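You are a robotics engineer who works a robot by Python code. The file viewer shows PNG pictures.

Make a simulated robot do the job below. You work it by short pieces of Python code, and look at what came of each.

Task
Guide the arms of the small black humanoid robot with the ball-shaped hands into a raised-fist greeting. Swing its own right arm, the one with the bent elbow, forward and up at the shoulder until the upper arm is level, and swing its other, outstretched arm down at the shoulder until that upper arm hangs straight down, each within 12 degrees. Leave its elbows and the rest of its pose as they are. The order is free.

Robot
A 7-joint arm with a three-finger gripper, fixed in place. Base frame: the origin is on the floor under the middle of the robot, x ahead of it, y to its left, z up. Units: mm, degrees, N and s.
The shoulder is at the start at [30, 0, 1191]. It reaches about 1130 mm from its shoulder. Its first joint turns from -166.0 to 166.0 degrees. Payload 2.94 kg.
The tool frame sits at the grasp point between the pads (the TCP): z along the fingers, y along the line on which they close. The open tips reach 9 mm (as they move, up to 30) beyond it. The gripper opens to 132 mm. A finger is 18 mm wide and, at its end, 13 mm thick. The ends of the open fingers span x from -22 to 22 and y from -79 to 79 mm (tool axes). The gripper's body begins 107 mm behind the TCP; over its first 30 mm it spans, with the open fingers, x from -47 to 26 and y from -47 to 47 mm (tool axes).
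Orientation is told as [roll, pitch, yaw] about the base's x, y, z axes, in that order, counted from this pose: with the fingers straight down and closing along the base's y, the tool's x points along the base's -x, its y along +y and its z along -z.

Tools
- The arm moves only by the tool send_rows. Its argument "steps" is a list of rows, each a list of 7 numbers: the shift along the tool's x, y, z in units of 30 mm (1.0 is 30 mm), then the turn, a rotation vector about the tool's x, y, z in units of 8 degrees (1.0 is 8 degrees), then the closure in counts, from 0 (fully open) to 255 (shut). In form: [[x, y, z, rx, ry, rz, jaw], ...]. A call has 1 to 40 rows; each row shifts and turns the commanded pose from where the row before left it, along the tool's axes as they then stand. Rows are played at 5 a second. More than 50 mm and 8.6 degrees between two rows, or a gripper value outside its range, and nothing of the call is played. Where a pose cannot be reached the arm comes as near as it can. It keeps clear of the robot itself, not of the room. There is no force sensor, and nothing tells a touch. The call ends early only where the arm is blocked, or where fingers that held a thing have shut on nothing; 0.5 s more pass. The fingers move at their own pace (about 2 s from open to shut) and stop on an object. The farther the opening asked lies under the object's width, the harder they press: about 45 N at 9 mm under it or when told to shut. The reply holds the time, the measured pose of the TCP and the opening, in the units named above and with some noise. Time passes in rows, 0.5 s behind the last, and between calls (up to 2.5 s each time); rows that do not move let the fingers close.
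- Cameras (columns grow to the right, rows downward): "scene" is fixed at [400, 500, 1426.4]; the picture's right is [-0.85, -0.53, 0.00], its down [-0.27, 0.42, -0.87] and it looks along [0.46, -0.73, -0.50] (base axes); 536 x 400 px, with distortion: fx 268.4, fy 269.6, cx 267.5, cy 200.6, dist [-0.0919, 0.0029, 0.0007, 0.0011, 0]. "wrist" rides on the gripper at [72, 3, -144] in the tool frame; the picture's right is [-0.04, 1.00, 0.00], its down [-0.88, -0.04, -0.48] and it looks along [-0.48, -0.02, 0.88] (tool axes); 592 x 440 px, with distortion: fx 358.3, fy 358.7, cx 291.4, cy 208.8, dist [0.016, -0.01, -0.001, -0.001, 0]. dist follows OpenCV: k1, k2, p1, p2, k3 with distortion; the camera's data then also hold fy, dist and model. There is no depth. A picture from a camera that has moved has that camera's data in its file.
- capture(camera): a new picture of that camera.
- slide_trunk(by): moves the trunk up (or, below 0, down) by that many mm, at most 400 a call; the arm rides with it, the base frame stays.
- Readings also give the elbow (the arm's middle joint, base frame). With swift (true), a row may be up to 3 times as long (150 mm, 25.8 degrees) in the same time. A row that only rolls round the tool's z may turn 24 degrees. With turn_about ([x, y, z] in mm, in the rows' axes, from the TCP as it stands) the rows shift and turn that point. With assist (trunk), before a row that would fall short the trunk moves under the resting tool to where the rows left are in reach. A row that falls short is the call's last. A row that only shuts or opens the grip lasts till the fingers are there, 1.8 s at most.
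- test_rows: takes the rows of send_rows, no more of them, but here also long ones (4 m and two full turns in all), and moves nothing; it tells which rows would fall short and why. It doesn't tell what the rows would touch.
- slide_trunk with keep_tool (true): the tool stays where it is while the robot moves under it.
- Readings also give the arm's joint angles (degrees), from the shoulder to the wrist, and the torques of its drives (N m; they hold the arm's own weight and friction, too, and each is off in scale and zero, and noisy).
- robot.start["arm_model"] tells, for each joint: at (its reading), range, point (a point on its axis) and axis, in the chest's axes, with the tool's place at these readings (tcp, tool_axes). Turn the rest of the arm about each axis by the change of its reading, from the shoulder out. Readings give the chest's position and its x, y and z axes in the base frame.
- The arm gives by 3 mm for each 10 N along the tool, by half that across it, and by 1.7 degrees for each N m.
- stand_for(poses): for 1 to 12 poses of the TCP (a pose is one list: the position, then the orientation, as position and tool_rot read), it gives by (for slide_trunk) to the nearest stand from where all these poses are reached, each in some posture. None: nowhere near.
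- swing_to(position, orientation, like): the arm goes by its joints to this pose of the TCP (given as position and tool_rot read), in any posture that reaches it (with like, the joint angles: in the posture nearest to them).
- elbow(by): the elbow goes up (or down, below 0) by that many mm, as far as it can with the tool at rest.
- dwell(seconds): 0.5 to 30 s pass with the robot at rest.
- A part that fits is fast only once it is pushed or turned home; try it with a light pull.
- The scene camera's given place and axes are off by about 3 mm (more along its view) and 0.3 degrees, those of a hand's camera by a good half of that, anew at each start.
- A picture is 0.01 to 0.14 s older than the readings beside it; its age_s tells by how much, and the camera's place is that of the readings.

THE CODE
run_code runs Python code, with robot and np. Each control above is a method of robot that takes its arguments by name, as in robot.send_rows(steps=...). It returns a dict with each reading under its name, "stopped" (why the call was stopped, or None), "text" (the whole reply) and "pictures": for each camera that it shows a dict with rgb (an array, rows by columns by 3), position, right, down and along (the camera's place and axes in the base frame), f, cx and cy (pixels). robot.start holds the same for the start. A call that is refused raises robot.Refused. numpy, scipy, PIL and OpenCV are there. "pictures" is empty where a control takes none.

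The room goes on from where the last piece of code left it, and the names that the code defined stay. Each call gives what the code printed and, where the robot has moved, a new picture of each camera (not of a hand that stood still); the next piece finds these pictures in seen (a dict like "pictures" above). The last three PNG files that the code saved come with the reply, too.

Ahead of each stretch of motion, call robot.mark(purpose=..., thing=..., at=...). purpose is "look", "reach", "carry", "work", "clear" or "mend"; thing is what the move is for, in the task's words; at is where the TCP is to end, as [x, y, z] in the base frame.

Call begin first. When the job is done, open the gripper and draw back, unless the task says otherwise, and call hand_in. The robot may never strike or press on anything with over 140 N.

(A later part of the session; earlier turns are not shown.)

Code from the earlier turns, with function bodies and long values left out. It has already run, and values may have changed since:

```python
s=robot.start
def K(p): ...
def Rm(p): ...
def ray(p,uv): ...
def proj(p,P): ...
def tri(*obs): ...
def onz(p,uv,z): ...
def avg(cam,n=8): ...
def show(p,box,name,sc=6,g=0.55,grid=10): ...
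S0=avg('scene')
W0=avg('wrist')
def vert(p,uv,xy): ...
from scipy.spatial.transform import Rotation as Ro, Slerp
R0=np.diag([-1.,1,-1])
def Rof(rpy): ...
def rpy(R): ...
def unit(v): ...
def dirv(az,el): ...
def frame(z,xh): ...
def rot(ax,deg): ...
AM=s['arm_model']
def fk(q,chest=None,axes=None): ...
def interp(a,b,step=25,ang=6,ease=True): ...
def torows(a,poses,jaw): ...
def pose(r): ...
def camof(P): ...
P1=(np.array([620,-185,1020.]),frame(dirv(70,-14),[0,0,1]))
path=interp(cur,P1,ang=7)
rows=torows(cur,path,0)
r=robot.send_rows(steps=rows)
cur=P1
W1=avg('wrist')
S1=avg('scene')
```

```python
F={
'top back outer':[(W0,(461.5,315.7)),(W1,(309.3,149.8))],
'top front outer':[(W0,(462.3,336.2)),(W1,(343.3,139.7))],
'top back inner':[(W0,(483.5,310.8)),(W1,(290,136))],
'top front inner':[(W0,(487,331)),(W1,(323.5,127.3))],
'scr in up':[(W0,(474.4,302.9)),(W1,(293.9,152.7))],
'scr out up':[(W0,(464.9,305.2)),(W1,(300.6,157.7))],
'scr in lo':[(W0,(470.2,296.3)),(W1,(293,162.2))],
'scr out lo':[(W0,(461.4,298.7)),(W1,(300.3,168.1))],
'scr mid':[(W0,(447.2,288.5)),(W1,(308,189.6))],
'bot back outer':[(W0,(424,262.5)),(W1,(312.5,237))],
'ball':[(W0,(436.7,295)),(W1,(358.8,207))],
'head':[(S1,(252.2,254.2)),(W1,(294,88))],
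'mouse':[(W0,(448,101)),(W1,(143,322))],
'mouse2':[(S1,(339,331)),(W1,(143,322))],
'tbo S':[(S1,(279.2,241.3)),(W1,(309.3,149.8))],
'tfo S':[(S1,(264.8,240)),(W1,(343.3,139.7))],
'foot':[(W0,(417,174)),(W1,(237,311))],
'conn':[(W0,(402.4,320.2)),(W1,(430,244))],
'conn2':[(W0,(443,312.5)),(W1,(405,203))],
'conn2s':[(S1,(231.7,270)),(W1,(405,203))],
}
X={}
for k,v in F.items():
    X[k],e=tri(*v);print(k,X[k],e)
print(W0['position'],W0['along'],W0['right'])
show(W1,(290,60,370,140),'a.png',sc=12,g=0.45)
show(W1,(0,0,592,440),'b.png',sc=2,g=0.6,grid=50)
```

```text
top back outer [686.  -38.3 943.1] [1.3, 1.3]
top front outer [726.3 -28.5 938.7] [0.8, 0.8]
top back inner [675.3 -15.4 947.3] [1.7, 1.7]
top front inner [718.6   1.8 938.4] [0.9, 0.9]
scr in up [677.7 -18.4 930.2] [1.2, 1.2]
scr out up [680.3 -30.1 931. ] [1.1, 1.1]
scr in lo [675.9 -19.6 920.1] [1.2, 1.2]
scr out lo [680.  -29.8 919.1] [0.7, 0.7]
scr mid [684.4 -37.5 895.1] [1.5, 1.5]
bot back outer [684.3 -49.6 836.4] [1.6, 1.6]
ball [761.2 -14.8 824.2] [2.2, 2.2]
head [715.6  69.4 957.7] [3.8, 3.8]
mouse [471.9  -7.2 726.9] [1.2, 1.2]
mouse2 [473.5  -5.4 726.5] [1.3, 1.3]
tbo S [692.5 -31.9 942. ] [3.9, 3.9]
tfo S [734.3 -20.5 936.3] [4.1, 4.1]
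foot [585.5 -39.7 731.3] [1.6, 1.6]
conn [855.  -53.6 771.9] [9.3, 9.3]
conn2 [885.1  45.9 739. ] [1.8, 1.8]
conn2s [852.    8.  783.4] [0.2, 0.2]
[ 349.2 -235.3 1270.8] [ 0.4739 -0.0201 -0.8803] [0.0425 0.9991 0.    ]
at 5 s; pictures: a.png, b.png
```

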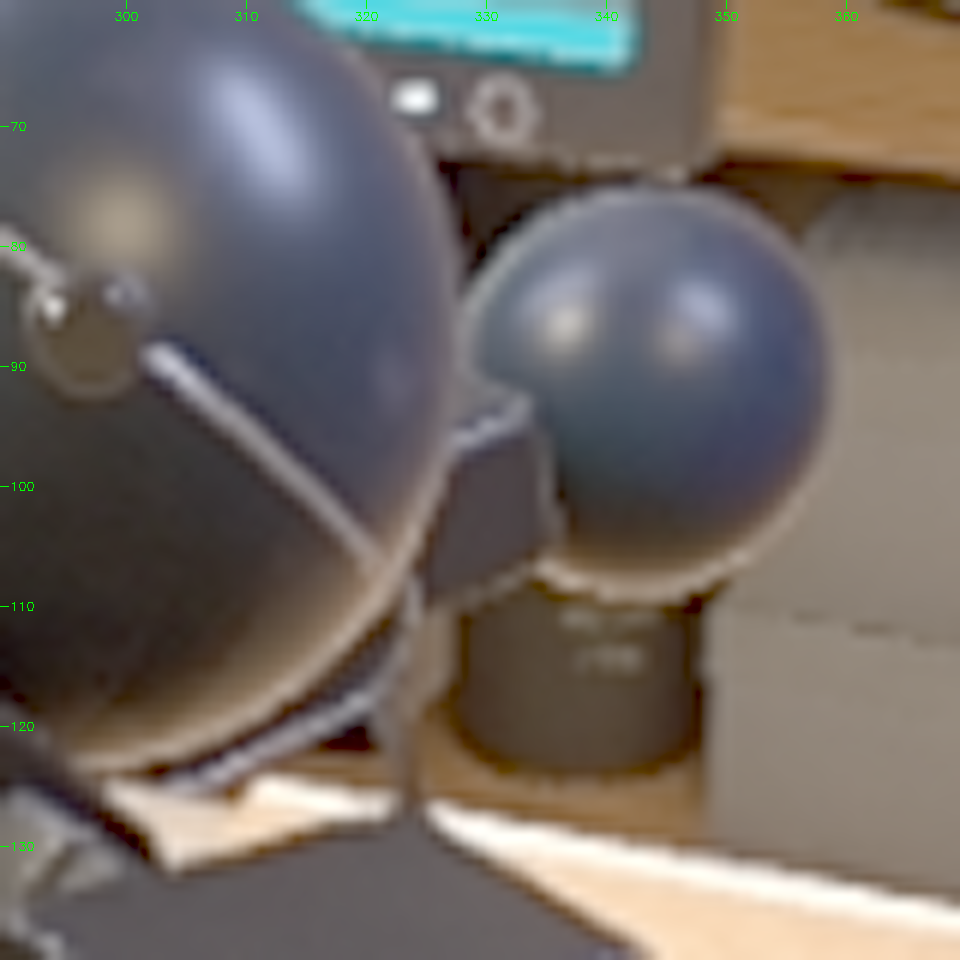

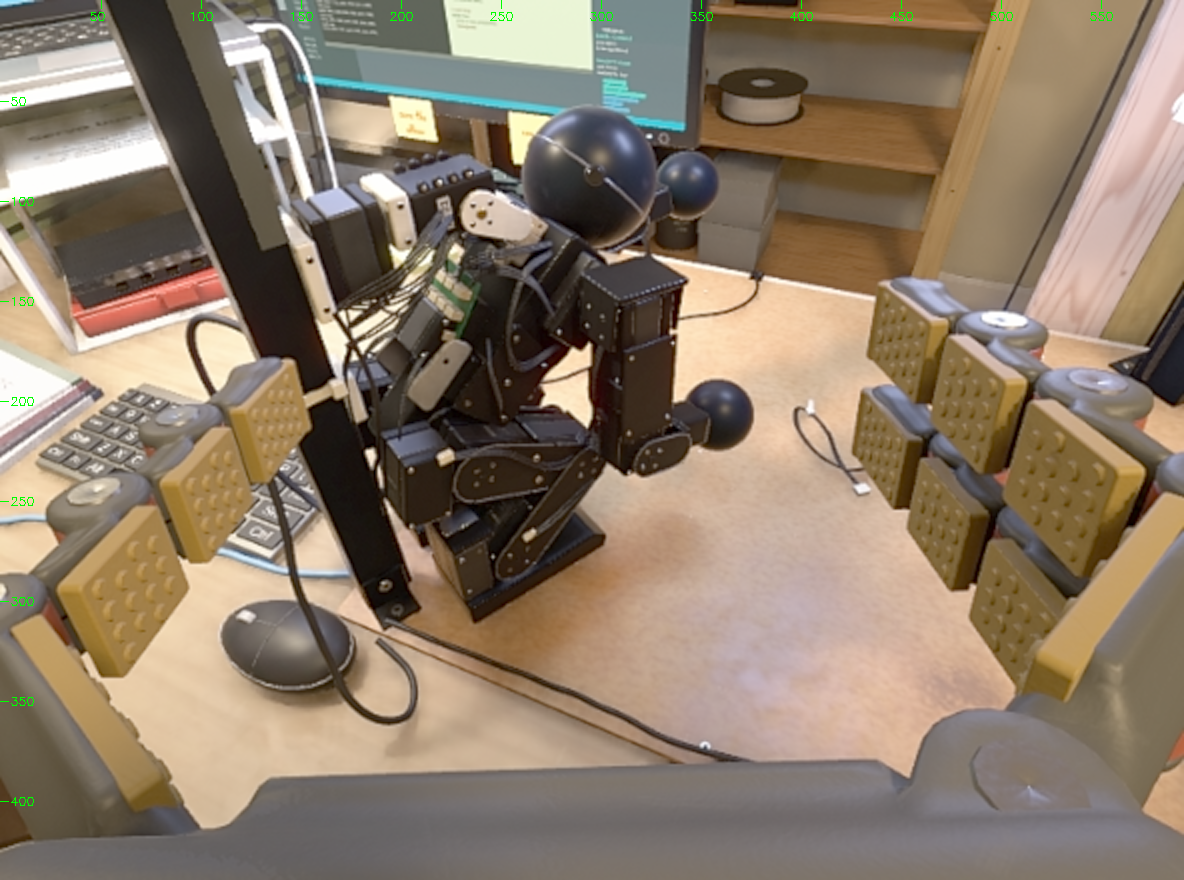

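```python
psi=15;fw=dirv(psi,0);lat=dirv(psi+90,0);up=np.array([0,0,1.]);H=np.c_[fw,lat,up]
O=np.array([680,58,0.])
def h(P): return ((np.array(P)-O)@H).round(1)
def w(f,l,z): return O+H@np.array([f,l,z],float)
def onl(p,uv,l):
    o,d=ray(p,uv);return h(o+d*(l-(o-O)@lat)/(d@lat))
for k in X: print(k,h(X[k]))
for l in (80,90,100): print('left ball',onl(W1,(343,92),l),np.linalg.norm(w(*onl(W1,(343,92),l))-W1['position']))
for uv in [(255.5,287),(262.3,299),(232,295),(249,298),(245,289),(231,287)]: print('left outer',uv,onl(S1,uv,96))
for uv in [(259.5,276),(266,288)]: print('left inner',uv,onl(S1,uv,64))
for uv in [(315.4,178.5),(335.9,171),(314,216),(333.3,207.5),(325.2,228.8),(312.5,237)]: print('right outer',uv,onl(W1,uv,-102))
from scipy.optimize import least_squares
def ik(P,q0,dz=0,q3=None):
    ch=np.array(s['chest position'])+[0,0,dz];q0=np.array(q0,float)
    def f(q):
        pts,R=fk(q,ch);return np.r_[pts[-1]-P[0],300*Ro.from_matrix(R.T@P[1]).as_rotvec(),0.3*(q[2]-(q0[2] if q3 is None else q3)),0.001*(q-q0)]
    o=least_squares(f,q0);return o.x,fk(o.x,ch)[0],o.cost
q1=r['joint angles']
for az,el in[(105,0),(105,-5),(105,-15),(95,0)]:
  for dz in (0,150,280):
    P=(w(0,-97,880),frame(dirv(az,el),up));q,pts,c=ik(P,q1,dz);print(az,el,dz,q.round(),pts[4].round(),pts[5].round(),round(c,2))
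```

```text
top back outer [-19.1 -94.6 943.1]
top front outer [ 22.3 -95.5 938.7]
top back inner [-23.5 -69.7 947.3]
top front inner [ 22.7 -64.3 938.4]
scr in up [-22.  -73.2 930.2]
scr out up [-22.5 -85.2 931. ]
scr in lo [-24.  -73.9 920.1]
scr out lo [-22.7 -84.8 919.1]
scr mid [-20.5 -93.4 895.1]
bot back outer [ -23.7 -105.   836.4]
ball [ 59.6 -91.3 824.2]
head [ 37.3   1.8 957.7]
mouse [-217.9   -9.1  726.9]
mouse2 [-215.9   -7.8  726.5]
tbo S [-11.2 -90.1 942. ]
tfo S [ 32.1 -89.9 936.3]
foot [-116.6  -69.9  731.3]
conn [ 140.2 -153.1  771.9]
conn2 [195.  -64.8 739. ]
conn2s [153.2 -92.8 783.4]
left ball [181.6  80.  880.4] 599.2324334456355
left ball [190.9  90.  874.2] 614.2300919356384
left ball [200.2 100.  867.9] 629.2691732361817
left outer (255.5, 287) [ -2.   96.  951.7]
left outer (262.3, 299) [-18.   96.  916.5]
left outer (232, 295) [ 60.5  96.  902.6]
left outer (249, 298) [ 15.7  96.  907.9]
left outer (245, 289) [ 24.6  96.  936.1]
left outer (231, 287) [ 60.9  96.  930.7]
left inner (259.5, 276) [-9.000e-01  6.400e+01  9.553e+02]
left inner (266, 288) [-17.1  64.  919.6]
right outer (315.4, 178.5) [ -17.  -102.   914.6]
right outer (335.9, 171) [   9.2 -102.   911.5]
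right outer (314, 216) [ -18.6 -102.   865.3]
right outer (333.3, 207.5) [   8.3 -102.   862.5]
right outer (325.2, 228.8) [  -2.4 -102.   835.7]
right outer (312.5, 237) [ -20.7 -102.   834.1]
105 0 0 [ 22. 100.  11.   6.  71. 122.  58.] [ 541. -203. 1008.] [ 773. -294.  880.] 1.58
105 0 150 [ 22. 119.  -9.  15.  67. 114.  48.] [ 514. -200. 1075.] [ 725. -287.  913.] 1077.28
105 0 280 [ 23. 125. -10.  16.  64. 105.  42.] [ 482. -193. 1150.] [ 675. -275.  964.] 5040.91
105 -5 0 [ 21.  91.  16.  13.  65. 118.  51.] [ 550. -205. 1047.] [ 774. -294.  903.] 0.0
105 -5 150 [ 22. 117.  -8.  15.  63. 112.  48.] [ 520. -200. 1087.] [ 735. -287.  929.] 680.21
105 -5 280 [ 23. 124. -10.  16.  61. 103.  41.] [ 489. -192. 1159.] [ 685. -274.  976.] 3946.16
105 -15 0 [ 21.  81.  16.  29.  55. 108.  43.] [ 561. -205. 1115.] [ 772. -286.  949.] 0.0
105 -15 150 [ 21. 114.  -6.  14.  56. 108.  47.] [ 532. -196. 1109.] [ 754. -282.  960.] 153.63
105 -15 280 [ 22. 122.  -9.  16.  55.  99.  41.] [ 502. -188. 1176.] [ 705. -269. 1001.] 2125.27
95 0 0 [ 23.  84.  16.  34.  69. 110.  42.] [ 543. -223. 1075.] [ 728. -303.  880.] 0.0
95 0 150 [ 24. 119.  -6.  14.  72. 110.  50.] [ 503. -208. 1062.] [ 708. -298.  894.] 201.67
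95 0 280 [ 24. 127.  -9.  16.  70. 102.  43.] [ 469. -199. 1136.] [ 655. -284.  943.] 2820.03
at 5 s; pictures: none, as the robot has not moved
```

```python
show(W0,(140,150,270,400),'a.png',sc=5,g=0.6)
show(S1,(295,40,500,250),'b.png',sc=6,g=0.6)
for i in range(4):
    c=robot.capture(camera='wrist');print(c.get('position'),c.get('tool_rot'),c['pictures']['wrist']['position'],c['pictures']['wrist']['along'])
```

```text
None None [ 579.6 -299.8 1128.6] [ 0.2316  0.702  -0.6734]
None None [ 579.6 -299.8 1128.6] [ 0.2316  0.702  -0.6734]
None None [ 579.6 -299.8 1128.6] [ 0.2316  0.702  -0.6734]
None None [ 579.6 -299.8 1128.6] [ 0.2316  0.702  -0.6734]
at 5 s; pictures: a.png, b.png
```

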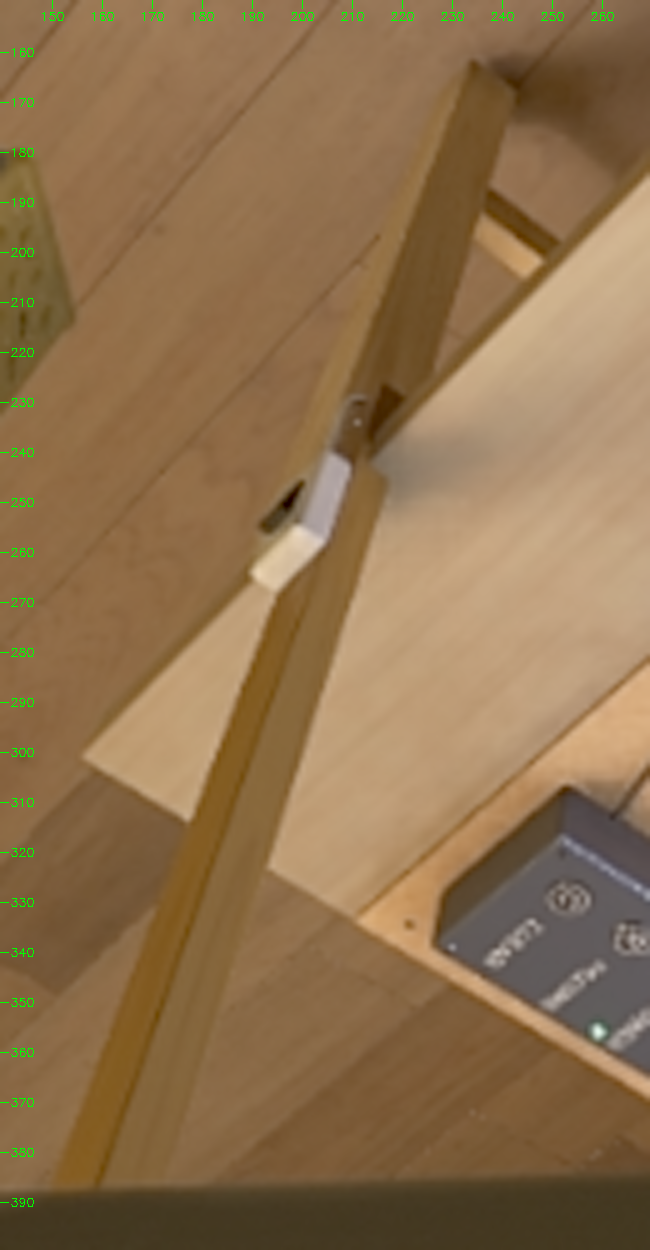

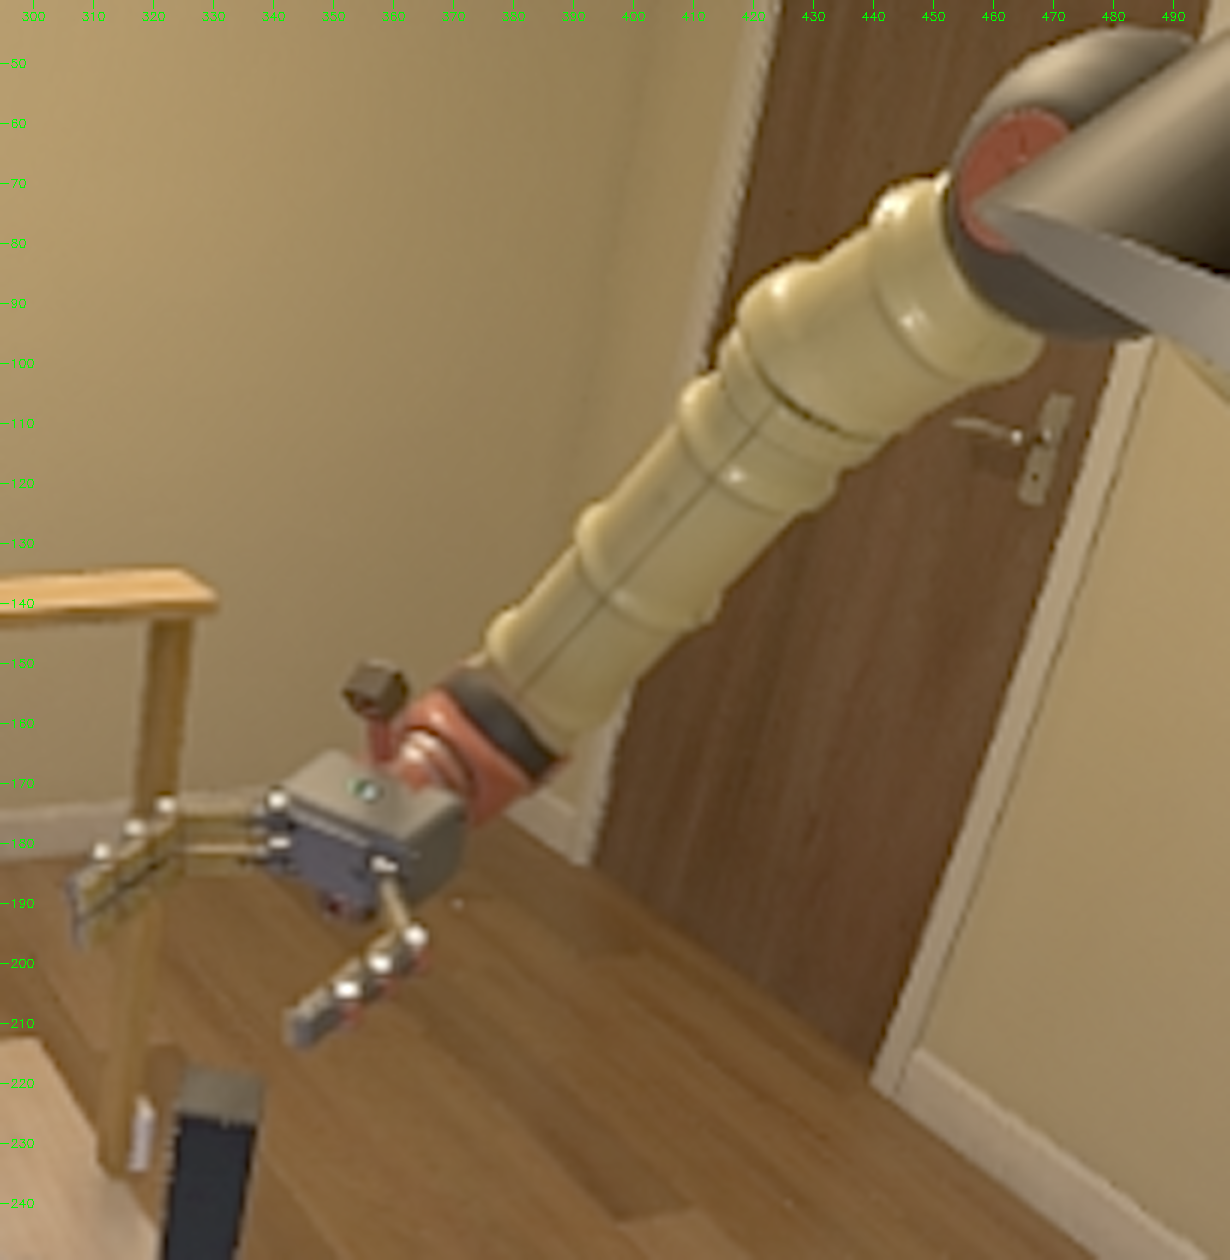

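```python
def segd(a,b,c,d):
    t=np.linspace(0,1,25)[:,None];A=a+(b-a)*t;c=np.array(c,float);d=np.array(d,float);e=d-c
    u=np.clip((A-c)@e/max(e@e,1e-9),0,1)[:,None];return np.linalg.norm(A-c-u*e,axis=1).min()
OBS={'post':((725,-400,714),(725,-400,1135),18),'bar':((712,-428,1138),(1030,-130,1138),25),'stand':((535,15,714),(535,15,1075),25)}
def links(pts,R):
    p=pts[-1];T=lambda *v:p+R@np.array(v,float)
    return {'upper':(pts[2],pts[3],75),'fore1':(pts[3],pts[4],58),'fore2':(pts[4],pts[5],47),'wrist':(pts[5],pts[6],47),'body':(T(-10,0,-180),T(-10,0,-135),58),'cam':(T(72,3,-144),T(72,3,-150),24)}
def check(path,q0,dz=0,verbose=True):
    q=np.array(q0,float);best={};qs=[]
    for i,P in enumerate(path):
        q,pts,c=ik(P,q,dz);qs.append(q)
        for ln,(a,b,ra) in links(pts,P[1]).items():
            for on,(c1,d1,rb) in OBS.items():
                dd=segd(a,b,c1,d1)-ra-rb
                if dd<best.get(on,(1e9,))[0]: best[on]=(round(dd),ln,i)
    qs=np.array(qs)
    if verbose: print(best);print('qmin',qs.min(0).round(),'qmax',qs.max(0).round(),'qend',q.round(),'elbow',pts[3].round(),'wrist',pts[5].round())
    return q
P2=(w(-15,-140,920),frame(dirv(78,-22),up))
path=interp(cur,P2,step=18,ang=5);q2=check(path,q1)
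G=(w(-3,-97,886),frame(dirv(105,-25),up));q3=check(interp(P2,G),q2)
C=w(0,0,925)
arc=[(C+rot(lat,-a)@(G[0]-C),rot(lat,-a)@G[1]) for a in range(5,96,5)];q4=check(arc,q3)
rows=torows(cur,path,60);print(robot.test_rows(steps=rows)['text'])
```

```text
{'post': (42, 'wrist', 9), 'bar': (83, 'fore2', 5), 'stand': (180, 'body', 9)}
qmin [28. 49. 16. 68. 65. 81. 33.] qmax [39. 59. 16. 79. 65. 89. 36.] qend [28. 59. 16. 68. 65. 81. 36.] elbow [ 400. -194. 1325.] wrist [ 650. -324. 1020.]
{'post': (30, 'wrist', 1), 'bar': (81, 'fore2', 2), 'stand': (145, 'upper', 4)}
qmin [20. 61. 16. 41. 48. 84. 37.] qmax [26. 72. 16. 63. 61. 98. 40.] qend [20. 72. 16. 41. 48. 98. 40.] elbow [ 440. -152. 1228.] wrist [ 765. -271.  999.]
{'post': (49, 'fore2', 12), 'bar': (85, 'fore2', 0), 'stand': (151, 'upper', 0)}
qmin [ 20.  68.  16.  43.  50.  89. -57.] qmax [ 23.  74.  16.  55.  81. 100.  34.] qend [ 23.  74.  16.  52.  81. 100. -57.] elbow [ 432. -175. 1214.] wrist [ 697. -289.  916.]
every row is in reach
at 5 s; pictures: scene, wrist
```

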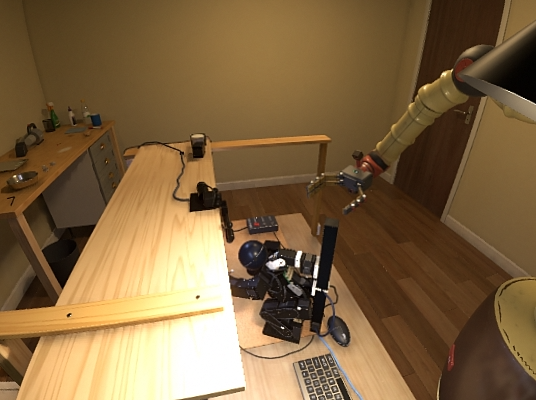

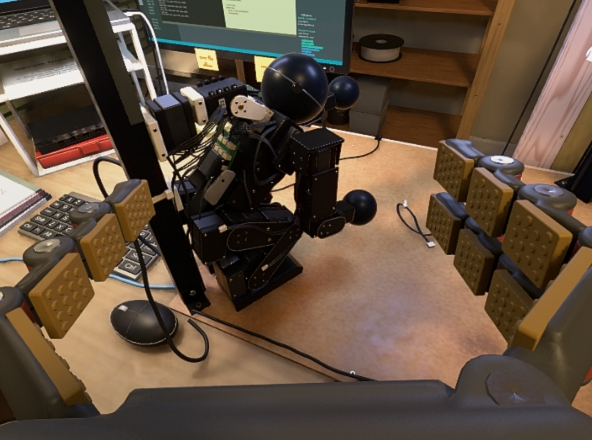

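```python
robot.mark(purpose='reach',thing="the humanoid robot's right upper arm",at=P2[0].tolist())
r=robot.send_rows(steps=rows);print(r['text']);cur=P2
print(P2[0],rpy(P2[1]))
W2=avg('wrist');S2=avg('scene')
show(W2,(230,40,450,280),'a.png',sc=5,g=0.45)
```

```text
time_s: 7.5
position: [701.6, -82.0, 923.6]
tool_rot: [0.3, 67.9, -101.6]
finger_gap: 101.0
joint angles: [27.8, 57.7, 14.9, 70.8, 64.4, 81.2, 35.0]
joint torques: [1.74, -40.33, -20.59, -9.87, 1.38, 1.87, -0.28]
elbow: [396.0, -193.0, 1337.5]
joints allow a turn about the tool's z of: [130.0, -210.0]
trunk travel left (down, up): [-254.0, 286.0]
chest position: [7.3, -1.2, 1190.9]
chest axes: [[1.0, -0.0001, -0.0065], [0.0001, 1.0, 0.0014], [0.0065, -0.0014, 1.0]]
[701.74577892 -81.11190136 920.        ] [   0.   68. -102.]
at 7 s; pictures: scene, wrist, a.png
```

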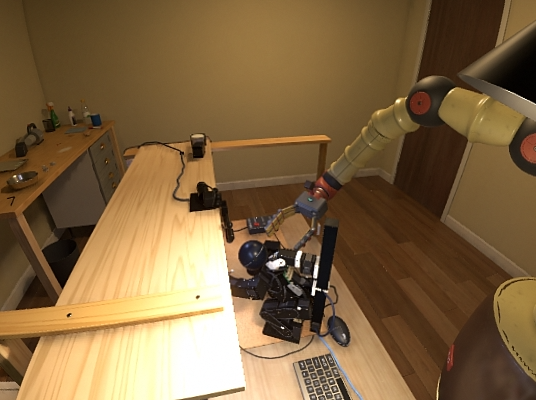

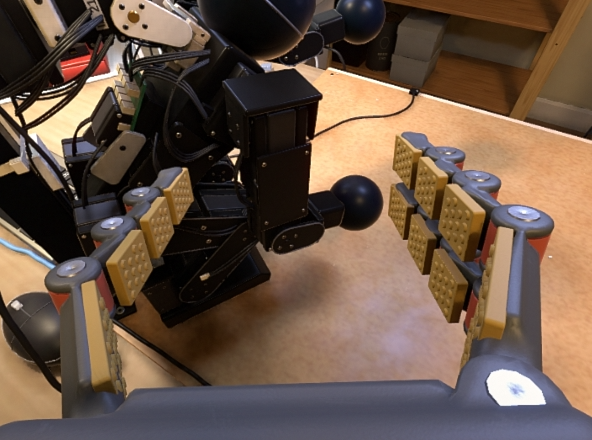

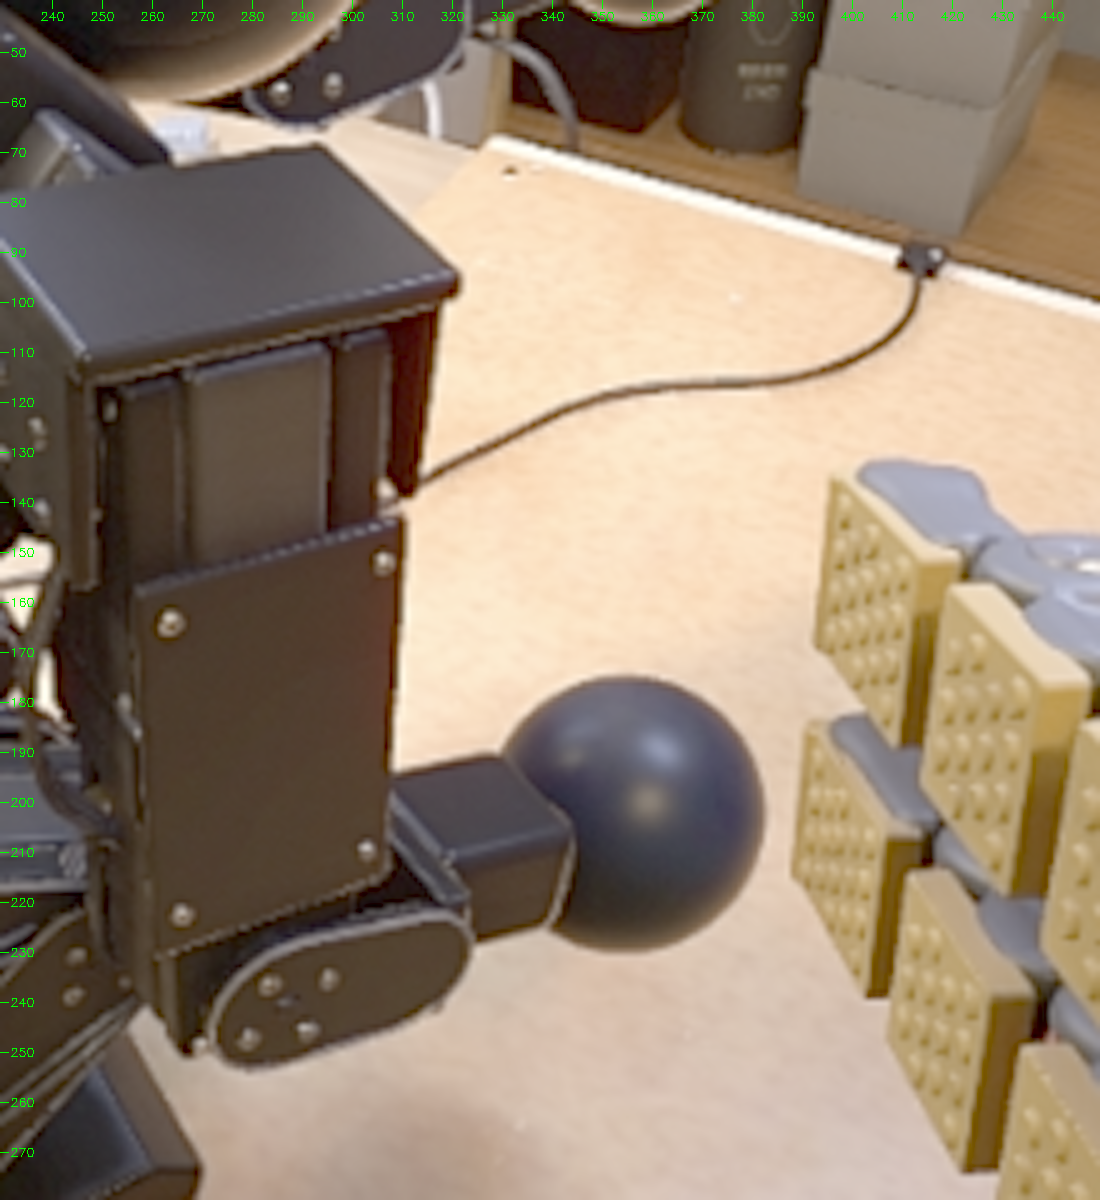

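```python
show(W2,(90,0,280,180),'a.png',sc=6,g=0.45)
show(W2,(260,0,400,90),'b.png',sc=8,g=0.45)
show(W2,(100,170,290,340),'c.png',sc=6,g=0.45)
```

```text
at 7 s; pictures: a.png, b.png, c.png
```

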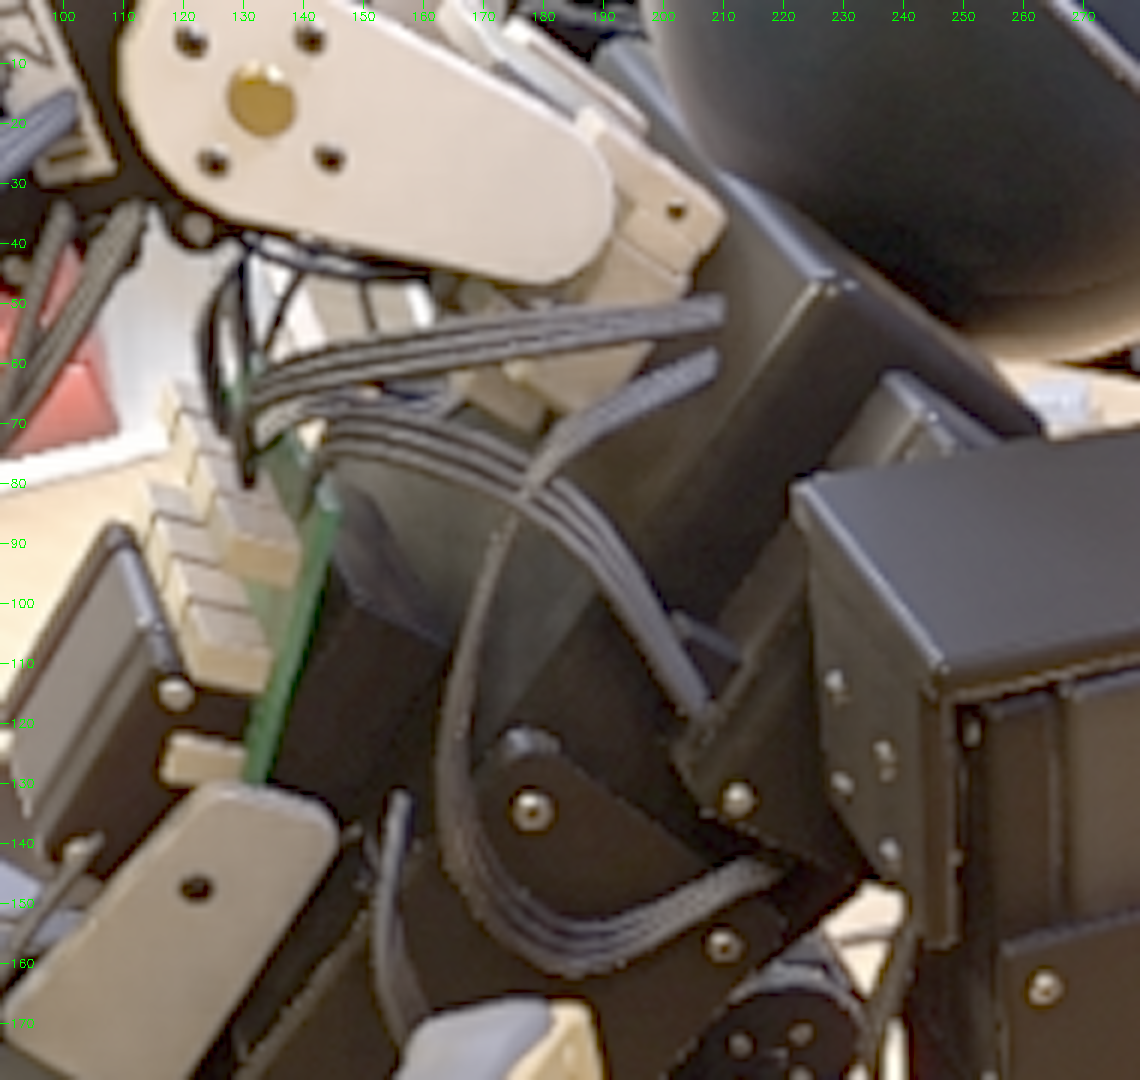

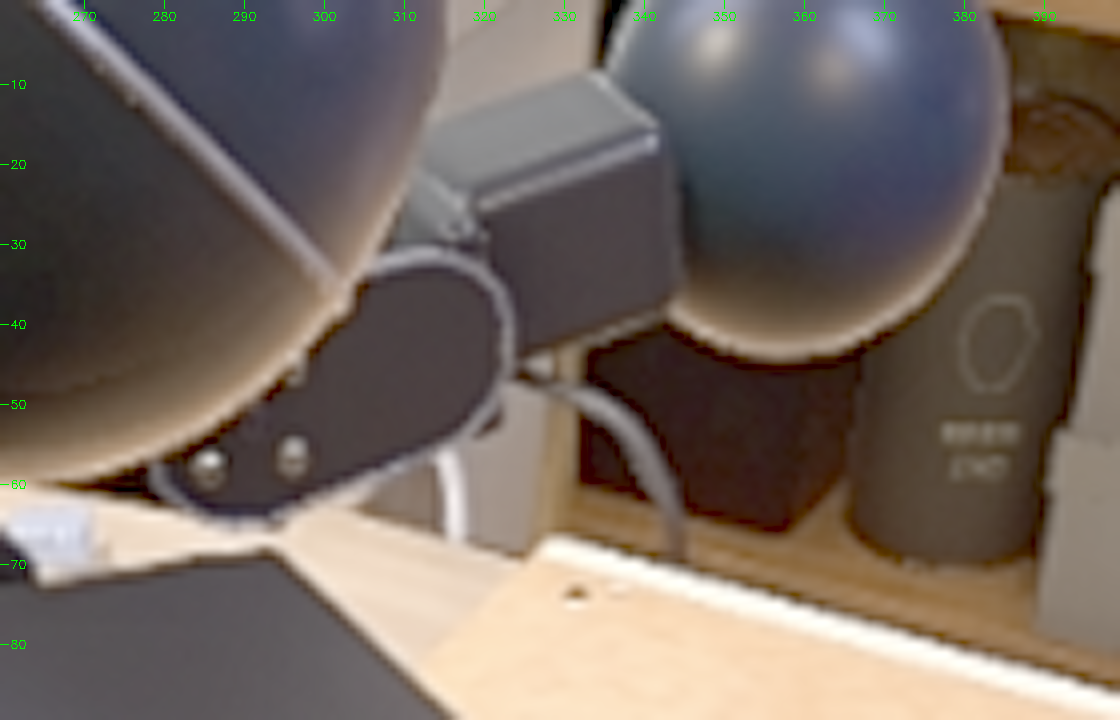

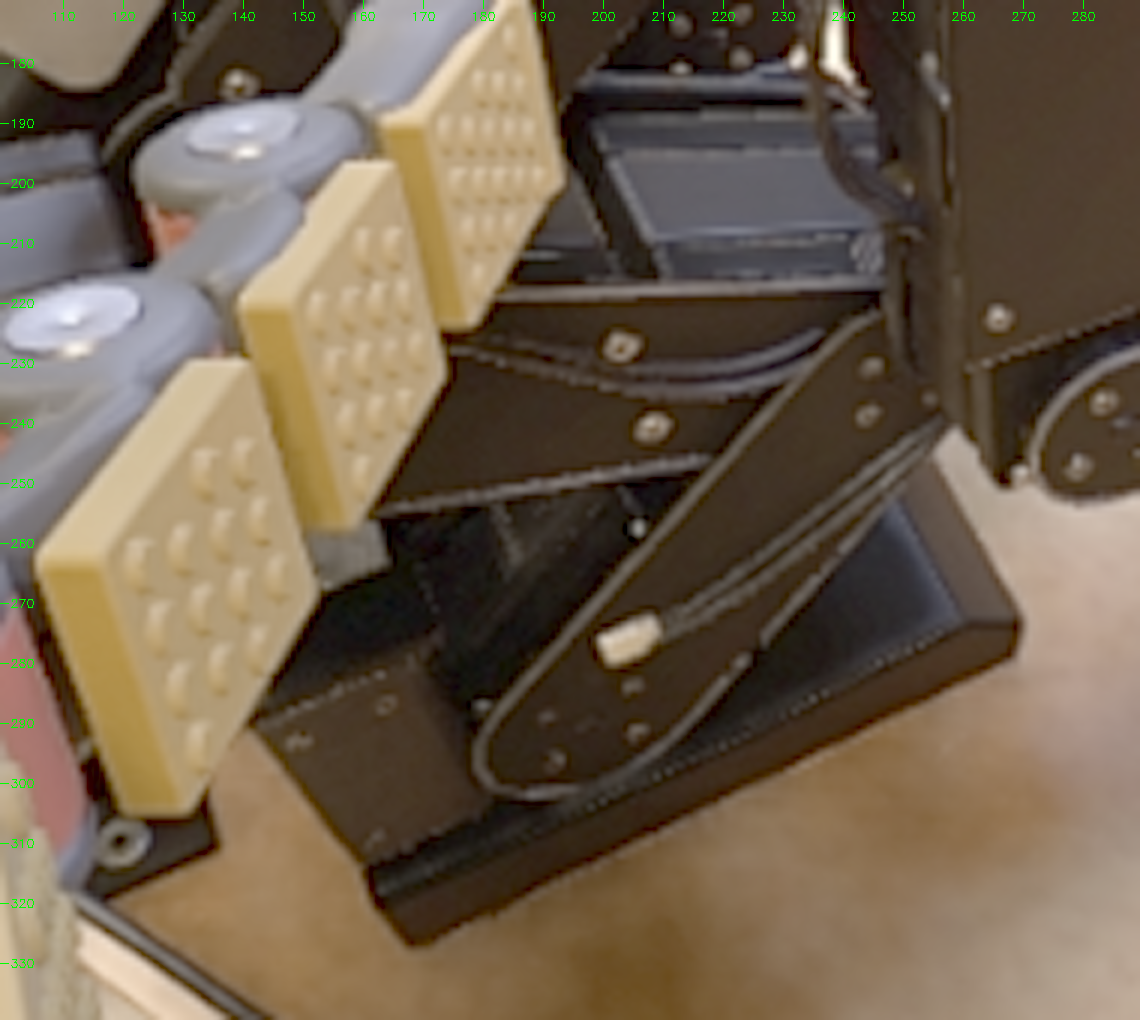

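```python
V={'S':S0,'W0':W0,'W1':W1,'W2':W2}
OB={
'tbo':{'W0':(461.5,315.7),'W1':(309.3,149.8),'W2':(246.3,111.3),'S':(279.2,241.3)},
'tfo':{'W0':(462.3,336.2),'W1':(343.3,139.3),'W2':(321.3,94.3),'S':(264.8,240)},
'tbi':{'W0':(484.5,310.6),'W1':(290,136),'W2':(221.5,79.5)},
'tfi':{'W0':(487,331),'W1':(323.5,127.3),'W2':(293.5,68)},
'siu':{'W0':(474.4,302.9),'W1':(293.9,152.7),'W2':(228.6,113.3)},
'sou':{'W0':(464.9,305.2),'W1':(300.6,157.7),'W2':(236.8,125)},
'sil':{'W0':(470.2,296.3),'W1':(293,162.2),'W2':(229.9,130)},
'sol':{'W0':(461.4,298.7),'W1':(300.3,168.1),'W2':(237.8,141.3)},
'smid':{'W0':(447.2,288.5),'W1':(308,189.6),'W2':(254.3,180)},
'bbo':{'W0':(424,262.5),'W1':(312.5,237),'W2':(266.5,250.8)},
'p1':{'W1':(315.4,178.5),'W2':(263.6,164)},
'p2':{'W1':(335.9,171),'W2':(306.2,151.7)},
'p3':{'W1':(314,216),'W2':(266,222.4)},
'p4':{'W1':(333.3,207.5),'W2':(302.8,209.4)},
'e1':{'W1':(323.3,225.5),'W2':(283.4,236.3)},
'e2':{'W1':(329.4,224.7),'W2':(295.2,235.2)},
'e3':{'W1':(321,232.7),'W2':(279.3,247)},
'e4':{'W1':(327.1,232.3),'W2':(291.2,245.5)},
'ball':{'W1':(358.8,207),'W2':(355.4,202.3)},
'lball':{'W1':(343,92),'W2':(359.7,15.5)},
'gold':{'W1':(240.2,106.5),'W2':(133.2,16)},
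'tors1':{'W1':(279.1,165.3),'W2':(212.4,132.6)},
'tors2':{'W1':(257.6,168.3),'W2':(178.1,134.4)},
'tors3':{'W1':(271.6,181.9),'W2':(210,157)},
'hole':{'W1':(222.2,180),'W2':(122.3,147.5)},
'th1':{'W1':(267.9,228),'W2':(203,227)},
'th2':{'W1':(269,239.2),'W2':(208.3,240.6)},
'plug':{'W1':(264,267),'W2':(204.4,276.2)},
'clip':{'W1':(378,137.3),'W2':(413.8,91.5)},
'bolt':{'W1':(199,305),'W2':(120.2,309.8)},
'head':{'S':(252.2,254.2),'W1':(294,88)},
'mouse':{'W0':(448,101),'W1':(143.5,322.5),'S':(338.5,331)},
'red':{'S':(256,223.7),'W0':(279,346.5)},
'dcorner':{'S':(300.7,212.3),'W0':(156,301)},
}
def ba(OB,V,fixedS=False):
    names=list(OB);vs=list(V)
    x0=np.r_[np.zeros(6*len(vs)+6),np.concatenate([tri(*[(V[v],uv) for v,uv in OB[n].items()])[0] for n in names])]
    def cams(x):
        out={}
        for i,v in enumerate(vs):
            d=x[6*i:6*i+6].copy()
            if v!='S': d=d+x[6*len(vs):6*len(vs)+6]
            c={k:V[v][k] for k in V[v]};R=Rm(c);U,_,Vt=np.linalg.svd(R);R=U@Vt
            c['position']=np.array(c['position'])+R.T@d[:3];R=Ro.from_rotvec(np.radians(d[3:])).as_matrix()@R
            c['right'],c['down'],c['along']=R;out[v]=c
        return out
    n0=6*len(vs)+6
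    idx={v:[i for i,n in enumerate(names) if v in OB[n]] for v in vs}
    def f(x):
        cs=cams(x);P=x[n0:].reshape(-1,3);res=[]
        for i,v in enumerate(vs):
            if idx[v]: res.append(((proj(cs[v],P[idx[v]])-np.array([OB[names[j]][v] for j in idx[v]]))/0.5).ravel())
            res.append(x[6*i:6*i+6]/(np.array([3,3,5,.3,.3,.3]) if v=='S' else np.array([1,1,1,.15,.15,.15])))
        res.append(x[n0-6:n0]/np.array([1.7,1.7,2.5,.17,.17,.17]))
        return np.concatenate(res)
    o=least_squares(f,x0,loss='soft_l1')
    cs=cams(o.x);P=dict(zip(names,o.x[n0:].reshape(-1,3)))
    print(dict(zip(vs+['mount'],o.x[:n0].reshape(-1,6).round(2).tolist())))
    return cs,P
CS,PP=ba(OB,V)
for n in PP: print(n,h(PP[n]),[round(float(np.linalg.norm(proj(CS[v],PP[n])[0]-uv)),1) for v,uv in OB[n].items()])
```

```text
{'S': [2.75, 2.45, 2.67, 0.07, -0.21, -0.15], 'W0': [-0.05, 0.19, -0.42, 0.06, -0.01, 0.06], 'W1': [0.74, 0.32, -0.08, 0.02, -0.06, -0.14], 'W2': [-0.38, -0.44, 0.38, -0.04, 0.01, -0.01], 'mount': [0.59, 0.25, -0.77, 0.06, -0.08, -0.07]}
tbo [-13.7 -92.2 940. ] [0.2, 0.1, 0.1, 0.2]
tfo [ 29.3 -92.5 935.1] [0.3, 0.4, 0.2, 0.3]
tbi [-15.8 -64.4 943.1] [1.5, 0.5, 0.9]
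tfi [ 29.  -61.4 935.3] [0.1, 0.6, 0.2]
siu [-17.1 -70.9 927. ] [0.2, 0.2, 0.2]
sou [-17.1 -82.7 927. ] [0.3, 0.4, 0.3]
sil [-18.5 -71.2 916.3] [0.1, 0.2, 0.1]
sol [-18.3 -82.8 916.2] [0.5, 0.6, 0.1]
smid [-15.4 -91.3 891.3] [0.2, 0.2, 0.0]
bbo [ -18.9 -103.3  832.1] [0.0, 0.1, 0.0]
p1 [-10.4 -97.6 907.3] [0.1, 0.0]
p2 [ 17.2 -97.1 903.6] [0.0, 0.0]
p3 [ -15.8 -102.1  861.9] [0.0, 0.0]
p4 [  11.1 -102.6  859.5] [0.1, 0.0]
e1 [  -6.5 -106.9  845.7] [0.1, 0.1]
e2 [   2.1 -107.6  842. ] [0.1, 0.1]
e3 [ -11.2 -108.9  838.7] [0.0, 0.0]
e4 [  -1.9 -108.4  833.1] [0.0, 0.0]
ball [ 69.8 -86.4 815.9] [0.2, 0.1]
lball [154.4  45.6 898.9] [0.0, 0.0]
gold [-43.9 -20.5 966.3] [0.1, 0.0]
tors1 [-25.6 -55.  906.2] [0.4, 0.2]
tors2 [-44.3 -41.2 902.8] [0.5, 0.2]
tors3 [-29.1 -41.6 877.1] [0.6, 0.3]
hole [-79.3 -23.  893.5] [0.2, 0.1]
th1 [-51.7 -61.8 833.5] [0.2, 0.1]
th2 [-51.5 -60.6 813.7] [0.1, 0.0]
plug [-65.4 -64.8 775.3] [0.1, 0.1]
clip [315.5 105.9 732.9] [0.0, 0.0]
bolt [-148.9  -28.5  725.5] [0.5, 0.3]
head [ 35.3  -1.1 955.5] [0.2, 0.1]
mouse [-216.1   -7.3  722.7] [0.4, 0.2, 0.6]
red [ 167.5 -399.2  760.2] [0.0, 0.0]
dcorner [  10.9 -611.3  719.3] [0.2, 0.1]
at 7 s; pictures: none, as the robot has not moved
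```

```python
def intool(p,P,uv,y):
    o,d=ray(p,uv);o=P[1].T@(o-P[0]);d=P[1].T@d;return (o+d*(y-o[1])/d[1]).round(1)
print([intool(W2,pose(r),uv,-50.5) for uv in[(187,167),(193,201),(170,189),(177,224)]],[intool(W2,pose(r),uv,50.5) for uv in[(396,135),(388,214)]])
off=np.array([0,-0.8,3.3])
CR=w(5.5,-77,919)
Rp=rot(lat,7)           # arm hangs 7 deg back
dR=Rp@(H@np.array([0,-np.sin(np.radians(6)),-np.cos(np.radians(6))]))
nR=Rp@(H@np.array([0,-np.cos(np.radians(6)),np.sin(np.radians(6))]))
Gt=(CR+41*dR+17*nR,Rp@frame(dirv(105,-25),up));print(h(Gt[0]),dR@H)
G=(Gt[0]-off,Gt[1])
rv=Ro.from_matrix(cur[1].T@G[1]).as_rotvec();n=8
path=[(cur[0]+(G[0]-cur[0])*(1-(1-k/n)**1.3),cur[1]@Ro.from_rotvec(rv*k/n).as_matrix()) for k in range(1,n+1)]
check(path,r['joint angles'])
jaw=list(np.linspace(66,105,n))
for P,j in zip(path,jaw):
    g=66*(1-j/255);print([h(P[0]+off+P[1]@np.array(v)).round().tolist() for v in[(22,g,24),(-22,g+13,24),(0,-g,24)]])
```

```text
[array([  9.6, -50.5,  19.2]), array([ -8.4, -50.5,  18.1]), array([ 10.6, -50.5,  -7.9]), array([ -5.8, -50.5,  -8.9])] [array([20.4, 50.5, 22.1]), array([-22.7,  50.5,  22.4])]
[ 7.000e-01 -9.820e+01  8.803e+02] [-0.12120173 -0.10452846 -0.98710888]
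{'post': (32, 'wrist', 1), 'bar': (85, 'fore2', 3), 'stand': (123, 'upper', 7)}
qmin [19. 61. 15. 35. 47. 83. 37.] qmax [ 27.  76.  15.  66.  62. 102.  49.] qend [ 19.  76.  15.  35.  47. 102.  49.] elbow [ 444. -148. 1198.] wrist [ 782. -267.  989.]
[[45.0, -126.0, 927.0], [49.0, -146.0, 886.0], [-49.0, -94.0, 908.0]]
[[45.0, -115.0, 919.0], [50.0, -136.0, 879.0], [-47.0, -90.0, 902.0]]
[[46.0, -105.0, 912.0], [51.0, -125.0, 871.0], [-46.0, -87.0, 896.0]]
[[45.0, -96.0, 906.0], [52.0, -116.0, 865.0], [-44.0, -84.0, 891.0]]
[[45.0, -87.0, 899.0], [52.0, -107.0, 858.0], [-43.0, -81.0, 886.0]]
[[44.0, -79.0, 894.0], [51.0, -99.0, 853.0], [-42.0, -79.0, 881.0]]
[[42.0, -72.0, 889.0], [50.0, -91.0, 848.0], [-40.0, -77.0, 877.0]]
[[40.0, -67.0, 885.0], [48.0, -86.0, 844.0], [-39.0, -76.0, 875.0]]
at 7 s; pictures: none, as the robot has not moved
```

```python
rows=torows(cur,path,jaw)+[[0,0,0,0,0,0,182]]
print(robot.test_rows(steps=rows)['text'])
robot.mark(purpose='reach',thing="the humanoid robot's right upper arm",at=Gt[0].tolist())
r=robot.send_rows(steps=rows);print(r['text']);cur=G
print(Gt[0],rpy(G[1]),h(r['position']))
W3=avg('wrist');S3=avg('scene')
show(W3,(150,0,450,300),'a.png',sc=4,g=0.5,grid=20)
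show(S3,(210,170,360,320),'b.png',sc=7,g=0.5)
```

```text
every row is in reach
time_s: 10.5
position: [706.6, -36.5, 880.3]
tool_rot: [-15.6, 64.2, -89.2]
finger_gap: 37.5
joint angles: [19.7, 77.2, 5.1, 47.1, 46.7, 99.1, 45.3]
joint torques: [1.87, -45.07, -21.79, -12.03, 1.38, 2.08, -0.31]
elbow: [449.4, -145.2, 1228.0]
joints allow a turn about the tool's z of: [120.0, -220.0]
trunk travel left (down, up): [-254.0, 286.0]
chest position: [8.9, -1.0, 1189.0]
chest axes: [[1.0, 0.0, -0.0071], [0.0, 1.0, 0.001], [0.0071, -0.001, 1.0]]
[706.1359249  -36.65329697 880.29227443] [-16.20032577  64.09928215 -89.64662517] [  1.2 -98.2 880.3]
at 11 s; pictures: scene, wrist, a.png, b.png
```

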